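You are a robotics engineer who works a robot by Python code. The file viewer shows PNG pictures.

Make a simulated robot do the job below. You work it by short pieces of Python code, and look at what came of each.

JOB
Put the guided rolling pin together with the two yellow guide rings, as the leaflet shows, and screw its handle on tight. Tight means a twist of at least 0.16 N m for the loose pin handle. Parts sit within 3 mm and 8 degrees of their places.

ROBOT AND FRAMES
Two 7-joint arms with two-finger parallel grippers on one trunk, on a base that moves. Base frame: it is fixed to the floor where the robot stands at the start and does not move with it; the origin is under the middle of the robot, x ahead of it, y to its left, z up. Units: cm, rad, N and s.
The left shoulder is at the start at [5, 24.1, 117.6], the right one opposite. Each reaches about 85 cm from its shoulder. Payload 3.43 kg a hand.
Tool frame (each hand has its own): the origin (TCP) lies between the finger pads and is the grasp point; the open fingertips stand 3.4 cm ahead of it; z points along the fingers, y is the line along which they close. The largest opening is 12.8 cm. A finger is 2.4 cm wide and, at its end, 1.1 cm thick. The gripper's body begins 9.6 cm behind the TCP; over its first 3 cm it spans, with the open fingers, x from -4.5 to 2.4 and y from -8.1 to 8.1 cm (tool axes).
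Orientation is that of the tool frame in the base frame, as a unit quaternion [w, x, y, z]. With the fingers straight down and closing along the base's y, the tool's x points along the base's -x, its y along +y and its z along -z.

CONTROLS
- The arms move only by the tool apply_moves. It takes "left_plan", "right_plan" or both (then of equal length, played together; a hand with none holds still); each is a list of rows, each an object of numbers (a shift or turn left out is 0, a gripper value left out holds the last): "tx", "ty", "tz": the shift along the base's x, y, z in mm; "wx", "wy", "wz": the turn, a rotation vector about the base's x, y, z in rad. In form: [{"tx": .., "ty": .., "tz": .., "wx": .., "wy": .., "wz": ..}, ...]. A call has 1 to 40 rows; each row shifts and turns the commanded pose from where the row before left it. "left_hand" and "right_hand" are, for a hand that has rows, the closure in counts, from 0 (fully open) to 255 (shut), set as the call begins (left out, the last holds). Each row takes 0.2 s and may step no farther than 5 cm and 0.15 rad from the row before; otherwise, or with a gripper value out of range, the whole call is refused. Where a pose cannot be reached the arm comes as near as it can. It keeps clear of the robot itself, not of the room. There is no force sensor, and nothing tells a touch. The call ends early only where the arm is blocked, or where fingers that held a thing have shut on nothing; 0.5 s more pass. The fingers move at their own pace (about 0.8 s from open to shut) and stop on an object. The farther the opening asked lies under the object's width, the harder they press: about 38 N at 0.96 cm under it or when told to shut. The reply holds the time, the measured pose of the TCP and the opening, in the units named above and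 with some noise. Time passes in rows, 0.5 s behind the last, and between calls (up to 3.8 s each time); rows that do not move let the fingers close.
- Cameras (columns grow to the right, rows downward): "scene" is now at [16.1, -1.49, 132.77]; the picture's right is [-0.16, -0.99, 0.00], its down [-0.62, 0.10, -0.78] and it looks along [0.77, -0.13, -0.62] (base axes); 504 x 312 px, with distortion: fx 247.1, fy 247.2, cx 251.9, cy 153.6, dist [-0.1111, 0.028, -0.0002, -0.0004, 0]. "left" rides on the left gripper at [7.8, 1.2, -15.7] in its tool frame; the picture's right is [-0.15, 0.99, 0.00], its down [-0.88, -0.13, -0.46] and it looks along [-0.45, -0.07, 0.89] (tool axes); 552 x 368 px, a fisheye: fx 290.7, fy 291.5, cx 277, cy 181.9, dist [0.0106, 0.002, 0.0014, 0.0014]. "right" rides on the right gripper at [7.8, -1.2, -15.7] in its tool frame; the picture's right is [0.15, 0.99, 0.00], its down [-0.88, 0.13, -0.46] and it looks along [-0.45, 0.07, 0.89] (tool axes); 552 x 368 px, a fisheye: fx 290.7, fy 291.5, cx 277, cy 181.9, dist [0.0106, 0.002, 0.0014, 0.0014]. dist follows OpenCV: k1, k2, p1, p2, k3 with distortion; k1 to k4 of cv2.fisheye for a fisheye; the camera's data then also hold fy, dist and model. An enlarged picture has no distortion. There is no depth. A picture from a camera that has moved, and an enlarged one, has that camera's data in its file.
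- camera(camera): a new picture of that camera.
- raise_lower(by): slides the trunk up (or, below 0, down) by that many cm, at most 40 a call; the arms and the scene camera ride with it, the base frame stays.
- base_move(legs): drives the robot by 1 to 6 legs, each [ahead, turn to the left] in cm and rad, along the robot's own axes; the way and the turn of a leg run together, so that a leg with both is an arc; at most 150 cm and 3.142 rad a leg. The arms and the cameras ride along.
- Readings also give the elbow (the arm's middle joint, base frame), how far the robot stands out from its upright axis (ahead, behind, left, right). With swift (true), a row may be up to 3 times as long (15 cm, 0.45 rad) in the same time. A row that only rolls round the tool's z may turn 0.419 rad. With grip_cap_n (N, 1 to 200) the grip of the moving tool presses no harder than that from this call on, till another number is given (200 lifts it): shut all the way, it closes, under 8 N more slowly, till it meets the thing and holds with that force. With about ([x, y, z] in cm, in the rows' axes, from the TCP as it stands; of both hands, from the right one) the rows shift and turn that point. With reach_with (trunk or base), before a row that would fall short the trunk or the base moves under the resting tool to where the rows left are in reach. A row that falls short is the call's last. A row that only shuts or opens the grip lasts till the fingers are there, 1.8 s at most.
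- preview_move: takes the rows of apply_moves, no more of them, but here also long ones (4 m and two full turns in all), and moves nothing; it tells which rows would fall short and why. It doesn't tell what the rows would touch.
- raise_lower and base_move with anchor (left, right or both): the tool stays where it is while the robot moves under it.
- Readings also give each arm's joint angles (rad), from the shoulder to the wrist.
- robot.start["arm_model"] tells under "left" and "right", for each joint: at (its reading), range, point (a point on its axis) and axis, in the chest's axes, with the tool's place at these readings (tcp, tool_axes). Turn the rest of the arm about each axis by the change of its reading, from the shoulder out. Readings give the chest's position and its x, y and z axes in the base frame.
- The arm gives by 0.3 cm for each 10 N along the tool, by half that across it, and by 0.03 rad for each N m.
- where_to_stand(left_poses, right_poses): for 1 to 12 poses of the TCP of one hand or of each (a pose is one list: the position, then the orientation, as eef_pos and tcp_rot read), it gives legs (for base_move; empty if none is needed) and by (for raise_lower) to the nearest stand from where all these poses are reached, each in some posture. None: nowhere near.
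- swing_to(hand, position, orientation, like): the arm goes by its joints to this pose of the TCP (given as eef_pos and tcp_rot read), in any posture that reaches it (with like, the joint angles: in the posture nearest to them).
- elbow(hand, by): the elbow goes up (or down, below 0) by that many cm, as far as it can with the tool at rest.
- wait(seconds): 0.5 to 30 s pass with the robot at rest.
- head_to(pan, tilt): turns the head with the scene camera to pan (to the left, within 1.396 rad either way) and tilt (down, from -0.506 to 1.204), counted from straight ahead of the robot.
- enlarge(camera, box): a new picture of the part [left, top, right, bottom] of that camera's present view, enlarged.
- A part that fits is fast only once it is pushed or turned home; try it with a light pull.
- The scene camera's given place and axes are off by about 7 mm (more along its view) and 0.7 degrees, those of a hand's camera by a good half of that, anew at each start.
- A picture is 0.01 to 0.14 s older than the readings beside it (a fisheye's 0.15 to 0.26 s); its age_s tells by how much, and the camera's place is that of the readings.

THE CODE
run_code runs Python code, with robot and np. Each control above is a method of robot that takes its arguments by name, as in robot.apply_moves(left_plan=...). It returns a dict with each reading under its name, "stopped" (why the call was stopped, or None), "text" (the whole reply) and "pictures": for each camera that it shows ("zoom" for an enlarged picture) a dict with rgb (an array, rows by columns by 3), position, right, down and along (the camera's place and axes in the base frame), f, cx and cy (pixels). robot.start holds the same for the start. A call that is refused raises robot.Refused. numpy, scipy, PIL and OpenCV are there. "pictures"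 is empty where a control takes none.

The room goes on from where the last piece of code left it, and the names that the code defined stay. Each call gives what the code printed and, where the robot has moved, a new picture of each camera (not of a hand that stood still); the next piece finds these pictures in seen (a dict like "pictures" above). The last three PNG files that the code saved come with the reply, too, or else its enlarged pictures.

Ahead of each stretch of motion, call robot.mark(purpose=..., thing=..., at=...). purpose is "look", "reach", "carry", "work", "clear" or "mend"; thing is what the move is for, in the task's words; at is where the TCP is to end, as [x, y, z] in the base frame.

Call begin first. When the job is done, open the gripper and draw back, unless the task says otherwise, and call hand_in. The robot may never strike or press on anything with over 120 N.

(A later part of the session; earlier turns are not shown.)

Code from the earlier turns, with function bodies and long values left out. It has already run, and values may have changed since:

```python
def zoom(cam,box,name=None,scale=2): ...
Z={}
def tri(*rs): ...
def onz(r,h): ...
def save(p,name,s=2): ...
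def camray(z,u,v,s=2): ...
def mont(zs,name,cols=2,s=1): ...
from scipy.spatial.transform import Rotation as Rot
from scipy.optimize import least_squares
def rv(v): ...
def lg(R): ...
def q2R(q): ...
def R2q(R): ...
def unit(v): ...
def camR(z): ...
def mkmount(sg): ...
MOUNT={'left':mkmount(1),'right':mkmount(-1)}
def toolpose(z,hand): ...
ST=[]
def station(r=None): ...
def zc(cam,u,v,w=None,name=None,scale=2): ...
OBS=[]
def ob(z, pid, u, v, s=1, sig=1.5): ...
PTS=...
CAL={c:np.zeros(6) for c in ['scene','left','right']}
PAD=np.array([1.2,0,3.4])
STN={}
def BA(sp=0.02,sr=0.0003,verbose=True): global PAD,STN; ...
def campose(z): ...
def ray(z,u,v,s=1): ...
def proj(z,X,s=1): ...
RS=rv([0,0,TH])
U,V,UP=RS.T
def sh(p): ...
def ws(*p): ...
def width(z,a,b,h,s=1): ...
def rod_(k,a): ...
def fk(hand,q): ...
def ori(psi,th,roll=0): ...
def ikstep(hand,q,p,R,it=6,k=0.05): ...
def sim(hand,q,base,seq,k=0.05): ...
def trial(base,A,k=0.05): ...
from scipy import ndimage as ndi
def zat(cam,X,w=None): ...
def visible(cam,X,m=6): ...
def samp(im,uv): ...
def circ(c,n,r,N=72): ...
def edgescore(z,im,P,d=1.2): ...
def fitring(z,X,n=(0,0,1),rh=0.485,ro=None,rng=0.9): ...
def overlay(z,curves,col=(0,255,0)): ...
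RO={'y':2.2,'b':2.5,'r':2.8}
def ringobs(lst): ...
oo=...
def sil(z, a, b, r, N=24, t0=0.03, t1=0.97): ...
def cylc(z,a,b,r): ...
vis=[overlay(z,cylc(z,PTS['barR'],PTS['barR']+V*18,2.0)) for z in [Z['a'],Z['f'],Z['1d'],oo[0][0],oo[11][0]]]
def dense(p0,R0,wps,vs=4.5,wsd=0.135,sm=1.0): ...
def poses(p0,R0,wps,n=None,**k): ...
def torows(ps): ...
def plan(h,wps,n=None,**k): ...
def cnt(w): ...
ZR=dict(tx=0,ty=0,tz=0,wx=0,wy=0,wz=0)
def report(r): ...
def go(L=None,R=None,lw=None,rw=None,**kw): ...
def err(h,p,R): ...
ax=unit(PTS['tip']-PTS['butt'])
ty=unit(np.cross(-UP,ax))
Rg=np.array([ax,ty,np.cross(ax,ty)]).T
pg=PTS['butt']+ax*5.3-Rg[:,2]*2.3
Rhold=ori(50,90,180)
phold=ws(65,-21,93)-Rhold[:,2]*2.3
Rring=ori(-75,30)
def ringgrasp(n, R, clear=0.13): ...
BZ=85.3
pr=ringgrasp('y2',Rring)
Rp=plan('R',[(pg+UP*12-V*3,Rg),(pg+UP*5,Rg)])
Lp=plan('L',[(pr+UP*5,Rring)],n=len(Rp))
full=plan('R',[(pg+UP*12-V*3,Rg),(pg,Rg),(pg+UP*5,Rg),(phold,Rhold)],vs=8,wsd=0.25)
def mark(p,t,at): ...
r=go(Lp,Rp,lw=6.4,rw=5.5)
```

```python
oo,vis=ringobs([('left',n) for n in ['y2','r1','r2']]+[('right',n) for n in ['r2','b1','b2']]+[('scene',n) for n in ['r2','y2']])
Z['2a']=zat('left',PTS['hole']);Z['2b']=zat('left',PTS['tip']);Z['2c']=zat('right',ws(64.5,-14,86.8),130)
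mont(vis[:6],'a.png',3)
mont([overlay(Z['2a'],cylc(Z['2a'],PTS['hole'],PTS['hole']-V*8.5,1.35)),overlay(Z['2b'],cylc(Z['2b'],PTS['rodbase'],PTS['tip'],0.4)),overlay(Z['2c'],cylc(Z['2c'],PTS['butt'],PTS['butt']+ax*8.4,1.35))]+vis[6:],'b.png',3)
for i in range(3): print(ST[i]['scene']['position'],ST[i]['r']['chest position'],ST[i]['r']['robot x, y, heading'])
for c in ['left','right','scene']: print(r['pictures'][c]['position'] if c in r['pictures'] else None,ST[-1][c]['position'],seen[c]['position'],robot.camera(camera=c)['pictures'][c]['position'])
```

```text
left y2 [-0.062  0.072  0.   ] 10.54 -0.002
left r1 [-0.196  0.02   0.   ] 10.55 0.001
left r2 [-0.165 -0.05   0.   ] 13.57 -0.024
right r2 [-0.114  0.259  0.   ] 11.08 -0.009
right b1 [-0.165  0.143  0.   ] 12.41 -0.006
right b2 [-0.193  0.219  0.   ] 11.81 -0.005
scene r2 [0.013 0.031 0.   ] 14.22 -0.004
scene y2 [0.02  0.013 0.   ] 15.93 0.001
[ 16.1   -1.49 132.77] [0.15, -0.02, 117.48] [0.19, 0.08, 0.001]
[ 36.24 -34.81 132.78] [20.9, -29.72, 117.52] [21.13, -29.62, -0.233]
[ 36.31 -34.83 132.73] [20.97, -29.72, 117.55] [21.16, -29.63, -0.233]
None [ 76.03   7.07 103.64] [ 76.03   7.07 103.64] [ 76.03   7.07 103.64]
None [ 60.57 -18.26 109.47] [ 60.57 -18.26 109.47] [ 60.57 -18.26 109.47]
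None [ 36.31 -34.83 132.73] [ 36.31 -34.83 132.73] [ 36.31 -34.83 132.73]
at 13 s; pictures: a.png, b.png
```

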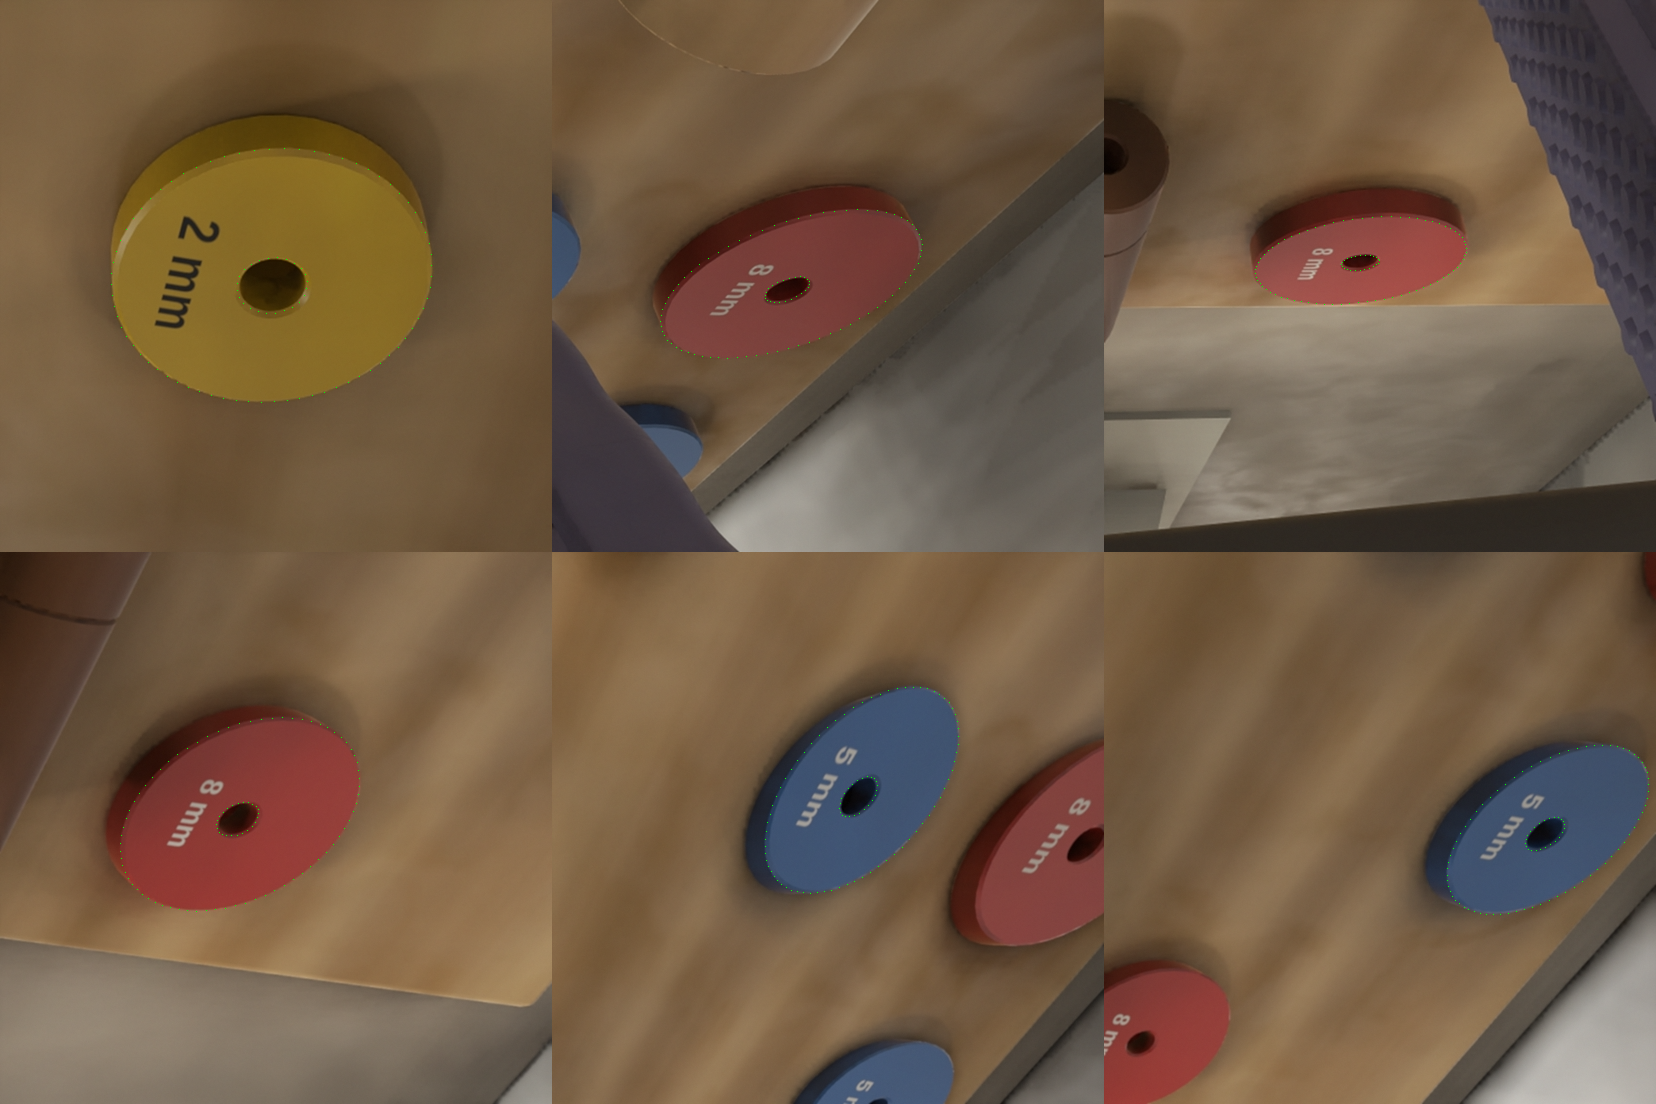

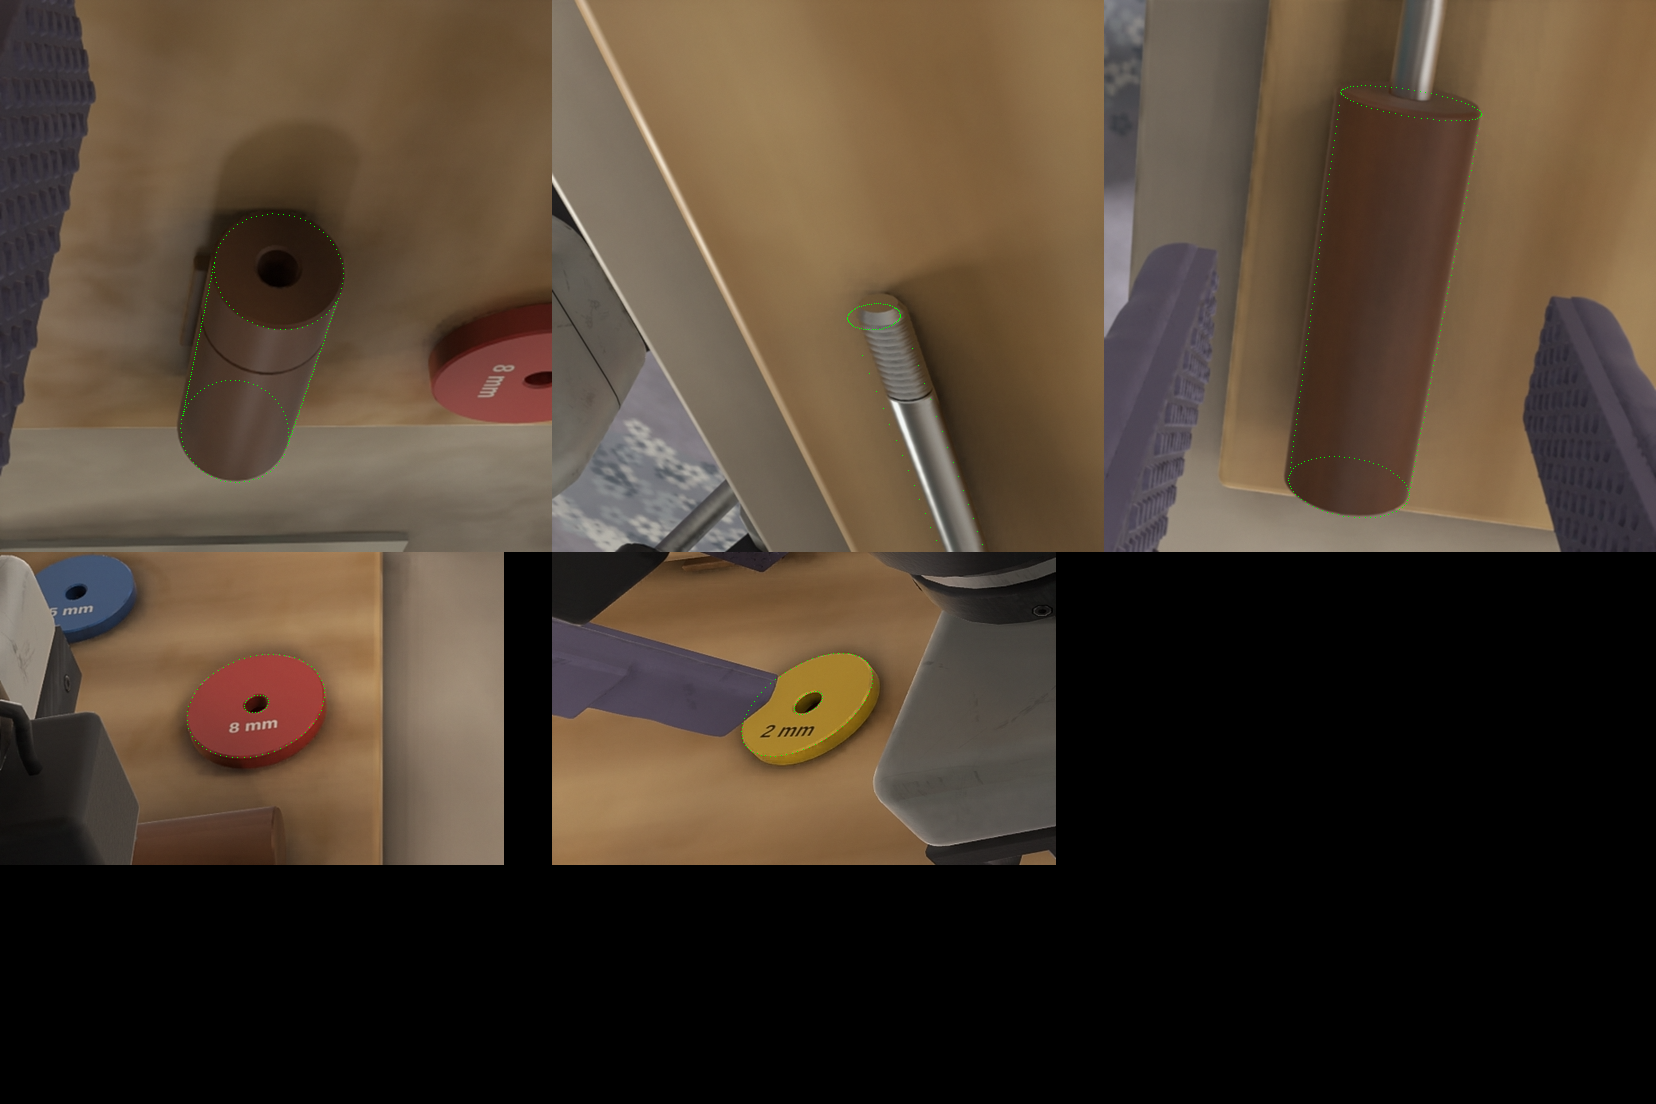

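```python
for z,n,uv in oo: ob(z,n,*uv,sig=1.0)
ob(Z['2a'],'hole',279,268.5);ob(Z['2b'],'tip',880-552,302,sig=2.5)
for o in OBS:
    if o['cam']=='scene' and o['st']>0 and o['pid'] in('r2','y2'): print(o['st'],o['pid'],o['d']*1000)
    if o['pid']=='tip' and o['st']<2: o['sig']*=1.5
HN={'L':'left','R':'right'}
def BA(sp=0.07,sr=0.001,verbose=True):
    global PAD,STN
    names=list(PTS); cams=['scene','left','right']
    sts={(o['st'],o['cam']) for o in OBS}
    for o in OBS:
        pid=o['pid']
        if not isinstance(pid,str): sts.add((o['st'],HN[pid[1] if pid[0]=='pad' else pid[0]]))
    sts=sorted(sts)
    NOM={s:(np.array(ST[s[0]][s[1]]['position'],float),camR(ST[s[0]][s[1]])) for s in sts}
    RD_={s:(np.array(ST[s[0]]['r'][s[1]+'_eef_pos']),q2R(ST[s[0]]['r'][s[1]+'_tcp_rot'])) for s in sts if s[1]!='scene'}
    def unpack(x):
        cal={c:x[6*i:6*i+6] for i,c in enumerate(cams)}; pad=x[18:21]
        pts={n:x[21+3*i:24+3*i] for i,n in enumerate(names)}; k=21+3*len(names)
        stn={s:x[k+6*i:k+6*i+6] for i,s in enumerate(sts)}
        return cal,pad,pts,stn
    def sm(w):
        K=np.array([[0,-w[2],w[1]],[w[2],0,-w[0]],[-w[1],w[0],0]]); return np.eye(3)+K+K@K/2
    def res(x):
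        cal,pad,pts,stn=unpack(x); out=[];ex=[]
        E={};T={}
        for s in sts:
            p,R=NOM[s]; p=p+stn[s][:3]; R=sm(stn[s][3:])@R
            E[s]=(p+R@cal[s[1]][:3],R@sm(cal[s[1]][3:]))
            if s[1]!='scene':
                mp,M=MOUNT[s[1]]; Rt=R@M.T; T[s]=(p-Rt@mp,Rt); D=Rt@RD_[s][1].T
                ex.append((T[s][0]-RD_[s][0])/0.07); ex.append(np.array([D[2,1],D[0,2],D[1,0]])/0.0015)
        for o in OBS:
            p,R=E[(o['st'],o['cam'])]; pid=o['pid']
            if isinstance(pid,str): X=pts[pid]
            elif pid[0]=='pad':
                a,B=T[(o['st'],HN[pid[1]])]; X=a+B@np.array([pid[2]*pad[0],pid[3]*(pid[4]/2+pad[1]),pad[2]])
            else:
                a,B=T[(o['st'],HN[pid[0]])]; X=a+B@pts[pid]
            c=(X-p)@R
            out.append((c/np.sqrt(c@c)-o['d'])/o['sig'])
        for c in cams:
            k=1 if c=='scene' else 0.55
            out.append(cal[c]/(k*np.array([.5,.5,.9,.009,.009,.009])))
        out.append((pad-[1.2,0,3.4])/0.07)
        zs=np.array([pts[n][2] for n in ['y1','y2','r1','r2','b1','b2']]); out.append((zs-zs.mean())/0.01)
        zs=np.array([pts[n][2] for n in ['BR','FL','FR']]); out.append((zs-zs.mean())/0.03)
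        for s in sts: out.append(stn[s]/np.array([sp]*3+[sr]*3))
        return np.concatenate(out+ex)
    x0=np.concatenate([CAL[c] for c in cams]+[PAD]+[np.array(PTS[n],float) for n in names]+[STN.get(s,np.zeros(6)) for s in sts])
    sol=least_squares(res,x0,method='lm',xtol=1e-6,ftol=1e-5)
    cal,PAD,pts,STN=unpack(sol.x); CAL.update(cal); PTS.update(pts)
    sd=np.sqrt(np.diag(np.linalg.pinv(sol.jac.T@sol.jac))); sc,_,spn,_=unpack(sd)
    print('cost',2*sol.cost,'nobs',len(OBS),'pad',PAD)
    for c in cams: print(c,cal[c][:3],np.degrees(cal[c][3:]),'sd',sc[c][:3],np.degrees(sc[c][3:]))
    if verbose:
        for n in names: print(n,sh(pts[n]) if isinstance(n,str) else pts[n],spn[n])
        for s in sts[-9:]: print(s,STN[s][:3],STN[s][3:]*1000)
    rr=np.linalg.norm(sol.fun[:3*len(OBS)].reshape(-1,3),axis=1)
    print('big',[(i,o['st'],o['cam'],o['pid'],round(r,1)) for i,(o,r) in enumerate(zip(OBS,rr)) if r>2])
STN={};BA()
```

```text
1 y2 [-597.155  295.427  745.74 ]
1 r2 [-282.508  178.813  942.452]
2 r2 [-282.773  178.56   942.42 ]
2 y2 [-597.686  295.38   745.334]
cost 82.02316490683485 nobs 71 pad [1.172 0.063 3.364]
scene [-0.061  0.23   0.964] [-0.034 -0.548 -0.838] sd [0.09  0.095 0.092] [0.079 0.081 0.067]
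left [-0.632 -0.013  0.829] [ 0.002 -0.358 -0.43 ] sd [0.032 0.041 0.072] [0.077 0.078 0.058]
right [-0.311  0.205  0.521] [-0.27  -0.033  0.186] sd [0.035 0.043 0.076] [0.084 0.084 0.059]
y1 [73.928 29.986 86.031] [0.059 0.062 0.075]
r2 [ 85.035 -15.382  86.03 ] [0.044 0.047 0.075]
hole [77.406 -8.422 86.675] [0.048 0.086 0.089]
BR [ 97.493 -20.311  85.11 ] [0.29  0.261 0.186]
FL [61.595 33.509 85.112] [0.145 0.112 0.186]
FR [ 61.713 -20.349  85.109] [0.135 0.14  0.184]
rodbase [ 64.5   -10.107  86.606] [0.119 0.125 0.176]
tip [64.33  11.054 85.636] [0.057 0.059 0.097]
knob [ 68.56  -24.294  59.501] [0.375 0.267 0.635]
pink [69.747 25.787 57.443] [0.725 0.319 1.001]
purp [66.368 13.967 57.447] [0.464 0.138 0.715]
y2 [75.5    7.882 86.03 ] [0.037 0.043 0.074]
r1 [93.029  1.628 86.03 ] [0.053 0.047 0.074]
b1 [85.014  1.622 86.031] [0.048 0.043 0.075]
b2 [93.022 -6.858 86.03 ] [0.054 0.046 0.075]
barR [85.295 10.638 87.333] [0.09  0.09  0.144]
butt [ 64.552 -18.637  86.988] [0.115 0.083 0.223]
(0, 'left') [-0.027  0.098  0.032] [-0.819 -0.355  1.007]
(0, 'right') [ 0.04  -0.026  0.003] [-0.314 -0.087 -0.04 ]
(0, 'scene') [-0.012  0.004  0.037] [ 0.317 -0.248  0.078]
(1, 'left') [-0.016  0.02  -0.112] [ 0.254  0.492 -0.622]
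(1, 'right') [-0.124  0.023 -0.013] [-0.317  1.165 -0.493]
(1, 'scene') [ 0.02  -0.002 -0.029] [-0.221  0.161  0.158]
(2, 'left') [-0.02   0.032 -0.034] [-0.313 -0.009  1.13 ]
(2, 'right') [-0.04  -0.043 -0.028] [-0.103 -0.313 -0.558]
(2, 'scene') [-0.007 -0.005 -0.015] [-0.089  0.187 -0.031]
big []
at 13 s; pictures: none, as the robot has not moved
```

```python
BZ=85.27
def fused(h,s=None):
    s=s or ST[-1]; r=s['r']; n=HN[h]; p,R=s[h]; p2,R2=np.array(r[n+'_eef_pos']),q2R(r[n+'_tcp_rot'])
    return (p+p2)/2, rv(0.4*lg(R2@R.T))@R
def plan(h,wps,n=None,**k): return torows(poses(*fused(h),wps,n,**k))
def err(h,p,R):
    a,B=fused(h); print('err',h,sh(a-p),sh(lg(B@R.T)))
ax=unit(PTS['tip']-PTS['butt']); ty=unit(np.cross(-UP,ax)); Rg=np.array([ax,ty,np.cross(ax,ty)]).T
pg=PTS['butt']+ax*5.3-Rg[:,2]*2.3; print(sh(pg),sh(ax))
mark('reach','rolling pin axle with its fixed handle',pg)
r=go(R=plan('R',[(pg,Rg)],vs=2.5)); err('R',pg,Rg)
r=go(R=[ZR],rw=0)
```

```text
[ 64.512 -13.238  89.045] [-0.007  0.999 -0.045]
t 14.1 stopped None chest z 117.55
left tcp [75.439  8.705 94.014] cam-read [ 0.058 -0.012  0.094] [ 0.002  0.002 -0.001] w 6.38 
   q [1.726, 1.271, -1.862, 1.607, 2.079, -1.148, -1.096] elbow [ 43.5  28.4 118.9]
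right tcp [ 64.631 -13.301  89.142] cam-read [-0.01  -0.083  0.212] [0.003 0.    0.001] w 5.52 
   q [1.73, -0.22, -1.899, 1.381, -1.34, 1.295, -0.058] elbow [ 60.9 -40.7 121.6]
err R [ 0.115 -0.022 -0.009] [ 0.    -0.    -0.001]
t 15.0 stopped None chest z 117.55
left tcp [75.435  8.714 93.995] cam-read [ 0.056 -0.013  0.095] [ 0.002  0.002 -0.001] w 6.38 
   q [1.724, 1.271, -1.862, 1.607, 2.079, -1.148, -1.096] elbow [ 43.5  28.4 118.9]
right tcp [ 64.629 -13.3    89.121] cam-read [-0.001 -0.082  0.201] [0.003 0.    0.001] w 2.68 
   q [1.73, -0.218, -1.899, 1.382, -1.34, 1.295, -0.058] elbow [ 61.2 -40.7 121.6]
at 15 s; pictures: scene, right
```

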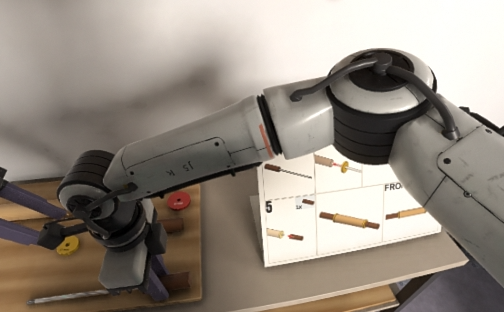

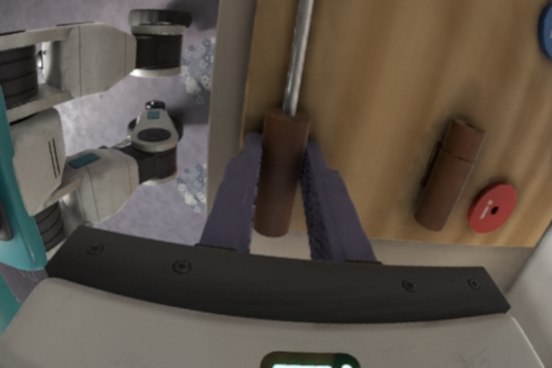

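```python
def boxpts(x,y,z,st=1.5):
    g=[np.linspace(a,b,max(2,int((b-a)/st)+1)) for a,b in (x,y,z)]; P=np.stack(np.meshgrid(*g),-1).reshape(-1,3)
    on=np.zeros(len(P),bool)
    for i,(a,b) in enumerate((x,y,z)): on|=np.isclose(P[:,i],a)|np.isclose(P[:,i],b)
    return P[on]
HB=np.r_[boxpts((-4.5,2.4),(-8.1,8.1),(-12.6,-9.6)),boxpts((-4.5,3.2),(-9,9),(-17,-12.6)),boxpts((4,11.5),(-4.2,4.2),(-21,-14)),np.concatenate([circ([0,0,z],UP,5.5,16) for z in np.arange(-29,-16,2)])]
def handpts(p,R,w=6.4): return p+np.r_[HB,boxpts((-1.2,1.2),(w/2,w/2+1.4),(-9.6,3.4)),boxpts((-1.2,1.2),(-w/2-1.4,-w/2),(-9.6,3.4))]@R.T
from scipy.spatial import cKDTree
LEAF=cKDTree(np.array([ws(65.9+15.8*t,v,84.3+26*t) for t in np.linspace(0,1,40) for v in np.linspace(-32.8,-75,50)]))
def check(ps,other=None,w=6.4):
    o=cKDTree(other) if other is not None else None; m=dict(wall=99,back=99,board=99,leaf=99,other=99)
    for p,R in ps:
        P=handpts(p,R,w); S=P@RS; B=S[:len(HB)]
        m['wall']=min(m['wall'],41.2-S[:,1].max()); m['back']=min(m['back'],100.5-S[:,0].max())
        if (B[:,0]>58).any(): m['board']=min(m['board'],B[B[:,0]>58,2].min()-BZ)
        m['leaf']=min(m['leaf'],LEAF.query(P)[0].min())
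        if o: m['other']=min(m['other'],o.query(P)[0].min())
    print({k:round(float(v),1) for k,v in m.items()},len(ps)-1,'rows')
pmid=ws(63.5,-17,95)
ps=poses(*fused('R'),[(pg+UP*4,Rg,0.7),(pmid,ori(65,45,180)),(phold,Rhold)])
LH=handpts(*fused('L')); check(ps,LH,2.7)
T=cKDTree(LH); print([round(float(T.query(p+np.array([[x,0,2.3] for x in range(5,26)])@R.T)[0].min()),1) for p,R in ps])
print(robot.preview_move(right_plan=torows(ps))['text'])
```

```text
{'wall': 42.0, 'back': 26.9, 'board': 3.2, 'leaf': 4.2, 'other': 8.5} 17 rows
[8.1, 7.7, 6.8, 5.8, 4.1, 2.6, 2.1, 1.6, 4.4, 8.0, 11.5, 14.8, 17.8, 20.9, 23.7, 26.1, 27.1, 27.5]
every row is in reach
at 15 s; pictures: scene
```

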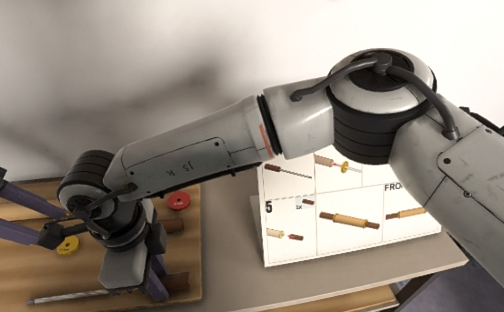

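```python
ps=poses(*fused('R'),[(pg+UP*1.5,Rg,0.5),(pg+UP*4-V*4,Rg),(ws(62.8,-20,95),ori(62,45,180)),(phold,Rhold)])
check(ps,LH,2.7)
dd=[round(float(T.query(p+np.array([[x,0,2.3] for x in range(5,26)])@R.T)[0].min()),1) for p,R in ps];print(dd)
pv=robot.preview_move(right_plan=torows(ps))['text'];print(pv)
lf=min(LEAF.query(handpts(p,R,2.7))[0].min() for p,R in ps)
if min(dd)>3.5 and lf>3 and pv.startswith('every'):
    mark('carry','rolling pin axle, to hold it upright',phold)
    r=go(R=torows(ps)); err('R',phold,Rhold)
```

```text
{'wall': 42.0, 'back': 26.9, 'board': 3.2, 'leaf': 4.2, 'other': 8.5} 17 rows
[8.1, 7.8, 7.2, 6.2, 4.8, 3.7, 4.1, 4.5, 6.5, 9.7, 13.1, 16.3, 19.1, 21.9, 24.4, 26.5, 27.2, 27.5]
every row is in reach
t 19.4 stopped None chest z 117.57
left tcp [75.423  8.73  93.997] cam-read [ 0.048 -0.015  0.097] [ 0.002  0.002 -0.001] w 6.38 
   q [1.724, 1.271, -1.862, 1.607, 2.079, -1.148, -1.096] elbow [ 43.5  28.4 118.9]
right tcp [ 63.359 -22.71   92.99 ] cam-read [-0.18   0.006 -0.16 ] [ 0.    -0.001  0.001] w 2.68 
   q [-0.154, 0.532, -0.73, 2.218, -2.827, 0.154, -0.037] elbow [ 28.6 -63.3  90.2]
err R [-0.073  0.068  0.07 ] [-0.    -0.003 -0.002]
at 19 s; pictures: scene, right
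```

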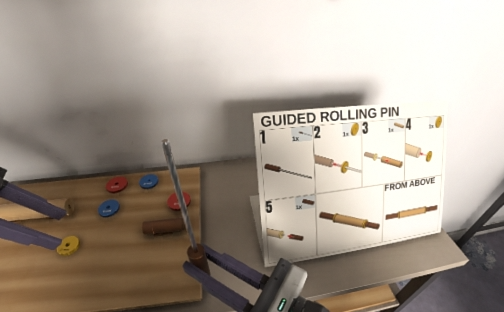

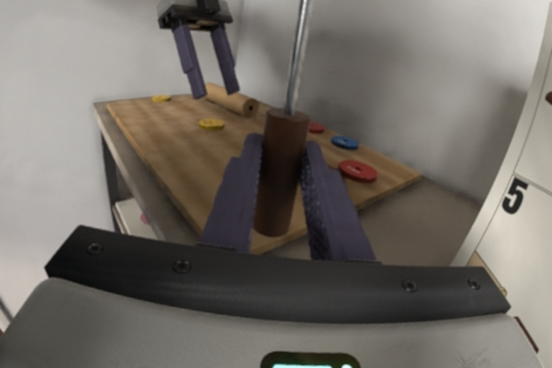

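```python
pL,RL=ST[-1]['L']
def padc(h,w):
    p,R=ST[-1][h]; t=np.linspace(0,1,30)[:,None]; out=[]
    for sy in (1,-1):
        y=sy*(w/2+PAD[1]); a=np.array([PAD[0],y,PAD[2]]);b=a*[-1,1,1]
        out+= [p+(a+(b-a)*t)@R.T, p+(a-t*[0,0,3])@R.T, p+(b-t*[0,0,3])@R.T]
    return out
Z['5a']=zat('right',PTS['y2']+UP*3);Z['5b']=zat('right',PTS['r2']+V*4+U*2)
Z['5c']=zat('left',pL+RL@[0,3.2,3.4]);Z['5d']=zat('left',pL+RL@[0,-3.2,3.4])
rc=lambda n:[circ(PTS[n],UP,RO[n[0]]),circ(PTS[n],UP,0.485,16),circ(PTS[n]-UP*0.76,UP,RO[n[0]],36)]
mont([overlay(Z['5a'],padc('L',6.38)+rc('y2')),overlay(Z['5b'],rc('r2')+rc('b2')),overlay(Z['5c'],padc('L',6.38)),overlay(Z['5d'],padc('L',6.38))],'a.png',s=1.4)
```

```text
at 19 s; pictures: a.png
```

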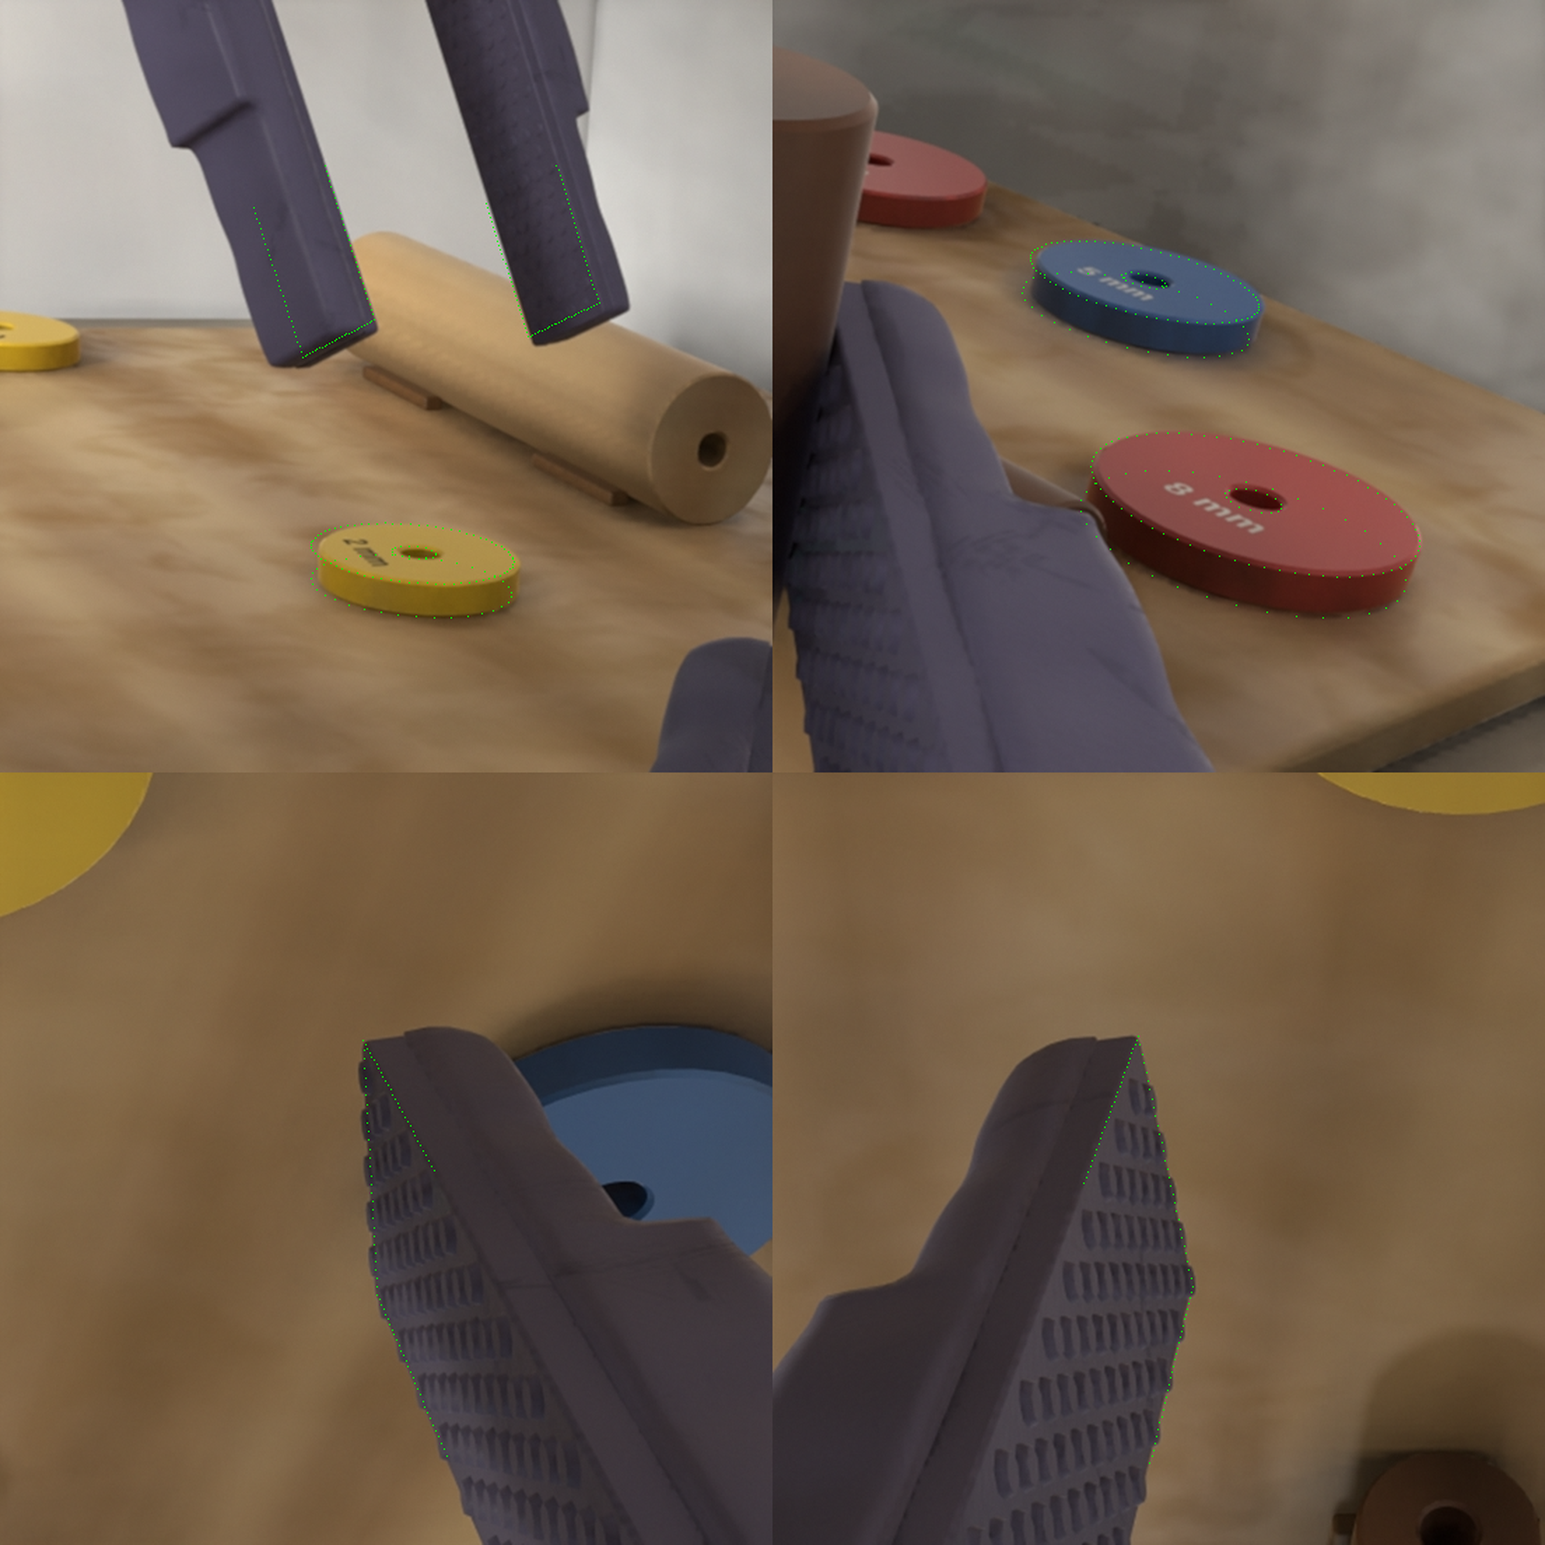

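```python
BZ=85.35
pr=ringgrasp('y2',Rring)
mark('reach','first yellow guide ring',pr)
r=go(L=plan('L',[(pr,Rring)],vs=2.5)); err('L',pr,Rring)
a=zat('right',PTS['y2']+UP*1);b=zat('left',PTS['y2'],130)
mont([overlay(a,padc('L',6.38)+rc('y2')),overlay(b,padc('L',6.38)+rc('y2'))],'a.png',s=1.4)
```

```text
t 20.7 stopped None chest z 117.57
left tcp [75.326  8.677 89.129] cam-read [ 0.142 -0.056  0.079] [-0.     0.     0.002] w 6.38 
   q [1.609, 1.253, -1.876, 1.587, 2.077, -1.04, -1.159] elbow [ 44.1  28.2 117.6]
right tcp [ 63.42  -22.843  93.088] cam-read [-0.16  -0.086 -0.042] [-0.    -0.002  0.001] w 2.68 
   q [-0.152, 0.534, -0.73, 2.218, -2.826, 0.155, -0.035] elbow [ 28.6 -63.4  90.3]
err L [-0.013 -0.076  0.079] [-0.003  0.     0.002]
at 21 s; pictures: scene, right, left, a.png
```

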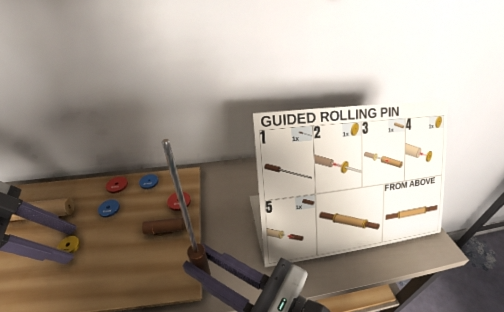

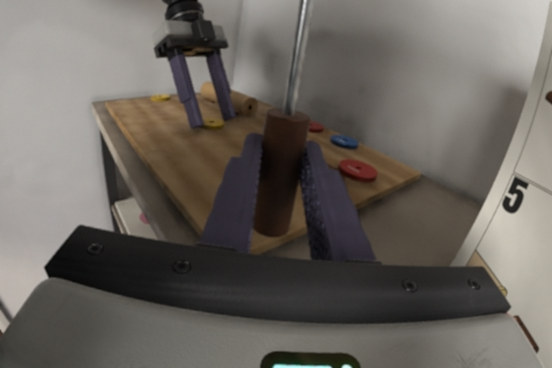

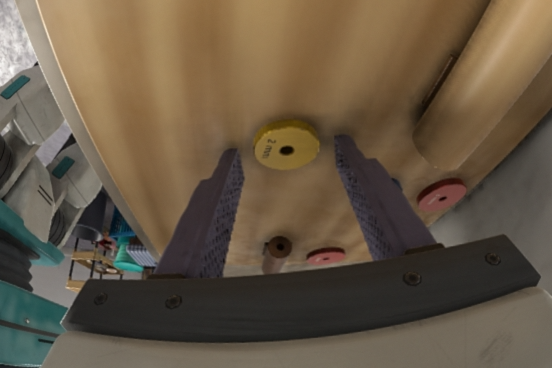

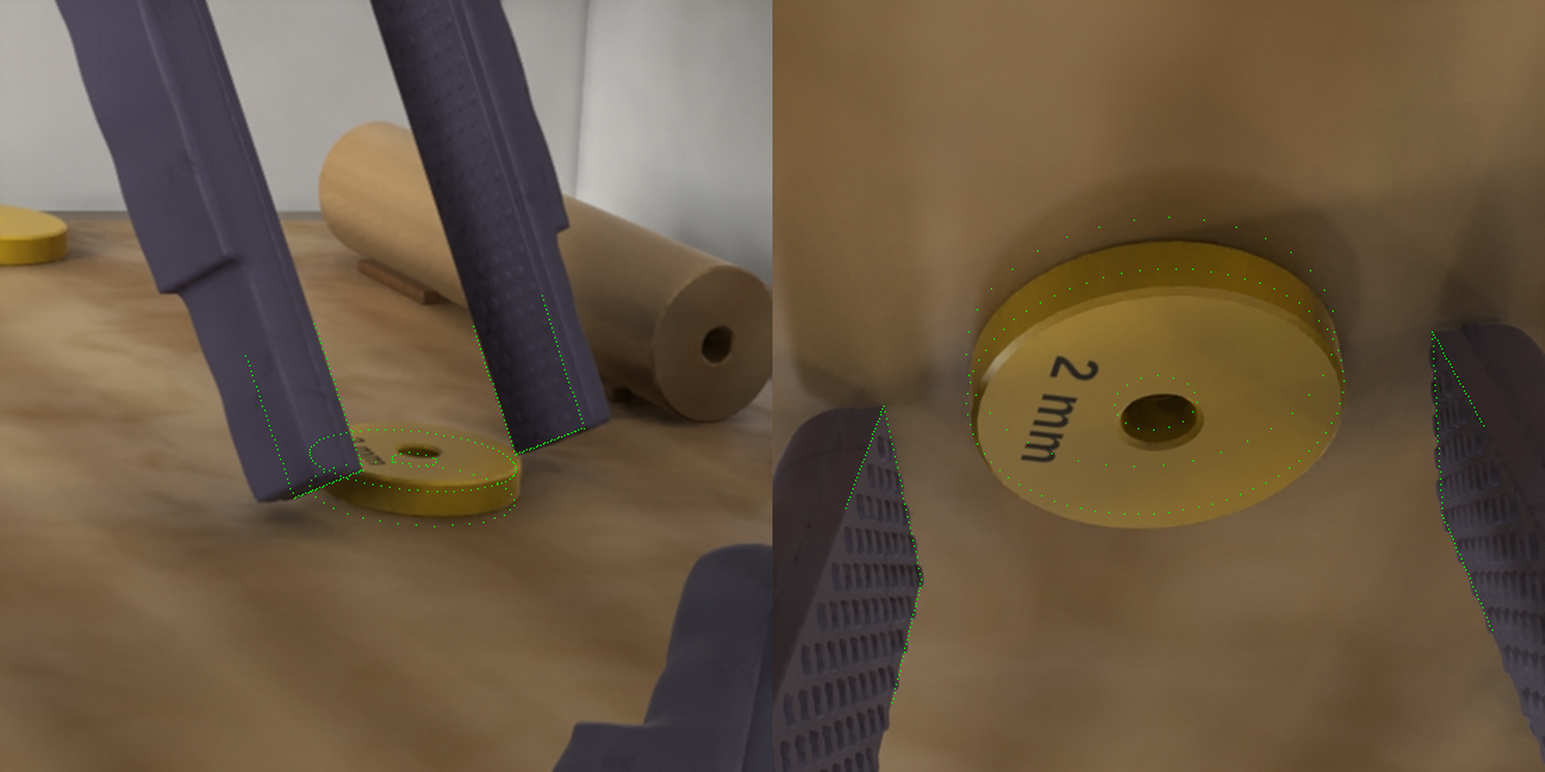

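```python
r=go(L=[ZR],lw=0)
pL,RL=ST[-1]['L']
b=zat('left',PTS['y2'],110)
c,uv,sc,k=fitring(b,PTS['y2']+UP*0.17,ro=2.2); print(c-PTS['y2'],sc,k)
cT=RL.T@(c-pL); nT=RL.T@UP; print(cT,nT)
def ringc(c,n,t=0.7): return [circ(c,n,2.2),circ(c,n,0.485,24),circ(c-n*t,n,2.2,36)]
a=zat('right',PTS['y2']+UP*1)
pR,RR=ST[-1]['R']; tipW=pR+RR@[24.4,0,2.3]; d=zat('scene',tipW-UP*2)
mont([overlay(a,ringc(c,UP)),overlay(b,ringc(c,UP)),overlay(d,cylc(d,tipW-RR[:,0]*10,tipW,0.36))],'a.png',3)
print(sh(tipW))
```

```text
t 21.8 stopped None chest z 117.57
left tcp [75.382  8.671 89.116] cam-read [ 0.155 -0.184  0.196] [0.    0.    0.002] w 4.23 
   q [1.607, 1.251, -1.874, 1.583, 2.077, -1.04, -1.159] elbow [ 44.5  28.2 117.4]
right tcp [ 63.43  -22.842  93.087] cam-read [-0.149 -0.088 -0.043] [-0.    -0.002 -0.002] w 2.68 
   q [-0.152, 0.534, -0.73, 2.218, -2.826, 0.155, -0.035] elbow [ 28.6 -63.4  90.3]
[ 0.121 -0.227  0.17 ] 9.759804082603178 0.00784393013550055
[0.58  0.021 3.036] [-0.503 -0.001 -0.865]
[ 64.855 -21.086 117.491]
at 22 s; pictures: scene, right, left, a.png
```

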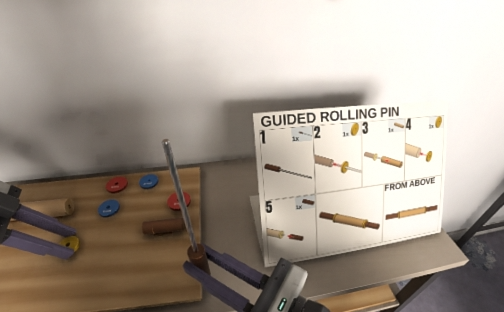

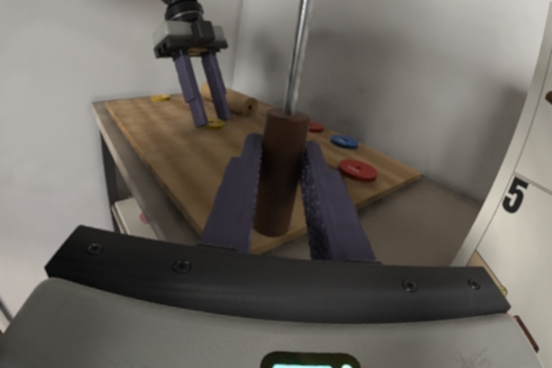

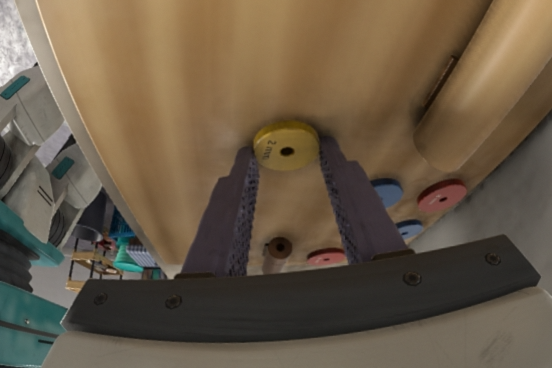

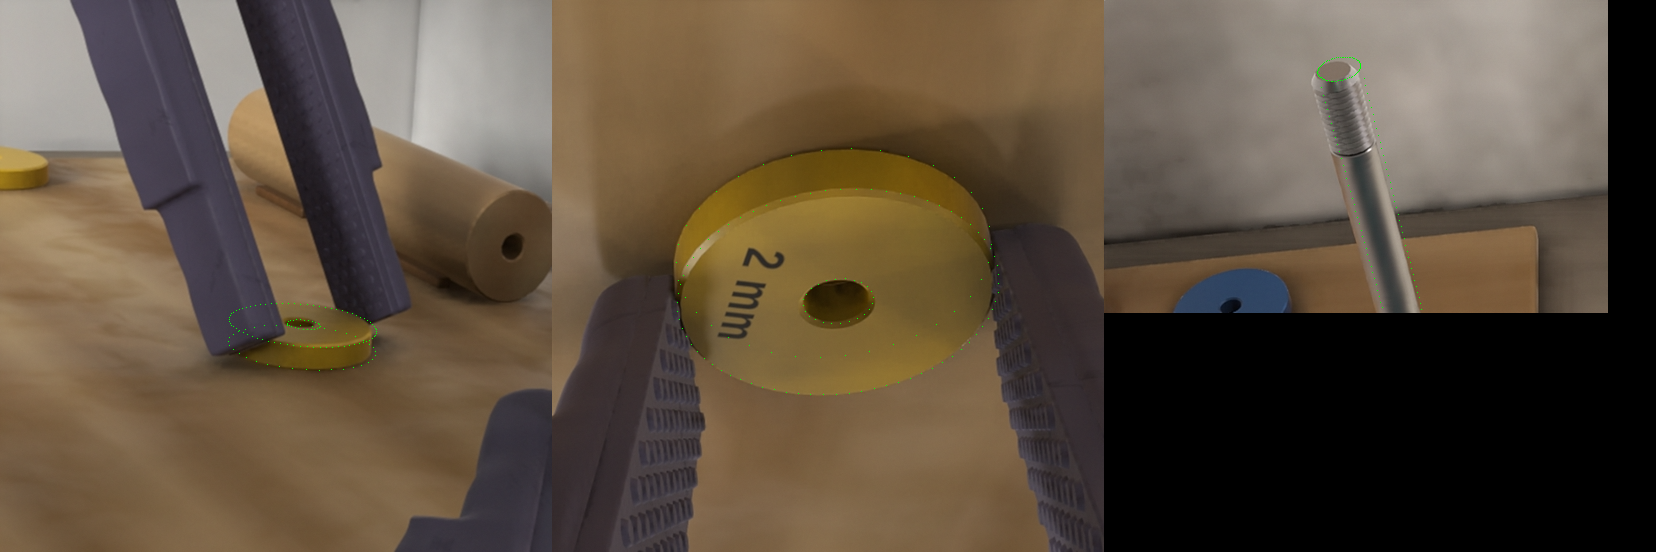

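```python
def rodpts(): 
    p,R=ST[-1]['R']; return p+np.array([[x,0,2.3] for x in np.arange(-5,24.6,0.5)])@R.T
tipW=ws(64.9,-21.0,117.42)
pt=tipW+UP*(0.7+1.6)-Rring@cT
p0,R0=fused('L')
ps=poses(p0,R0,[(p0+UP*2,Rring,0.5),(pt+V*8+U*2+UP*0.5,Rring),(pt,Rring,0.7)])
check(ps,np.r_[handpts(*fused('R'),2.7),rodpts()],4.3)
print([round(float(np.linalg.norm(rodpts()-(p+R@cT),axis=1).min()),1) for p,R in ps])
pv=robot.preview_move(left_plan=torows(ps)+[dict(tz=-220)])['text'];print(pv)
if pv.startswith('every'):
    mark('carry','first yellow guide ring',pt)
    r=go(L=torows(ps)); err('L',pt,Rring)
    pL,RL=ST[-1]['L']; c=pL+RL@cT; n=RL@nT
    a=zat('left',c-UP*2.5,150);d=zat('scene',tipW+UP*0.5,110)
    save(overlay(a,ringc(c,n)+cylc(a,tipW-UP*10,tipW,0.36)),'a.png');save(overlay(d,ringc(c,n)+cylc(d,tipW-UP*10,tipW,0.36)),'b.png')
```

```text
{'wall': 11.6, 'back': 17.1, 'board': 10.0, 'leaf': 19.7, 'other': 2.6} 15 rows
[30.8, 30.8, 30.1, 28.3, 25.8, 23.4, 21.0, 18.5, 16.1, 13.6, 11.2, 8.8, 6.4, 3.7, 2.3, 2.1]
every row is in reach
t 25.3 stopped None chest z 117.68
left tcp [ 64.708 -20.079 122.653] cam-read [ 0.189 -0.092  0.023] [ 0.     0.001 -0.001] w 4.23 
   q [2.302, 0.71, -1.592, 1.855, 2.278, -1.318, -0.066] elbow [ 51.   17.6 134.3]
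right tcp [ 63.428 -22.842  93.075] cam-read [-0.161 -0.087 -0.045] [-0.    -0.002  0.001] w 2.68 
   q [-0.155, 0.531, -0.726, 2.215, -2.798, 0.154, -0.066] elbow [ 28.4 -63.4  90.5]
err L [-0.011 -0.03   0.002] [ 0.006 -0.001 -0.007]
at 25 s; pictures: scene, right, left, a.png, b.png
```

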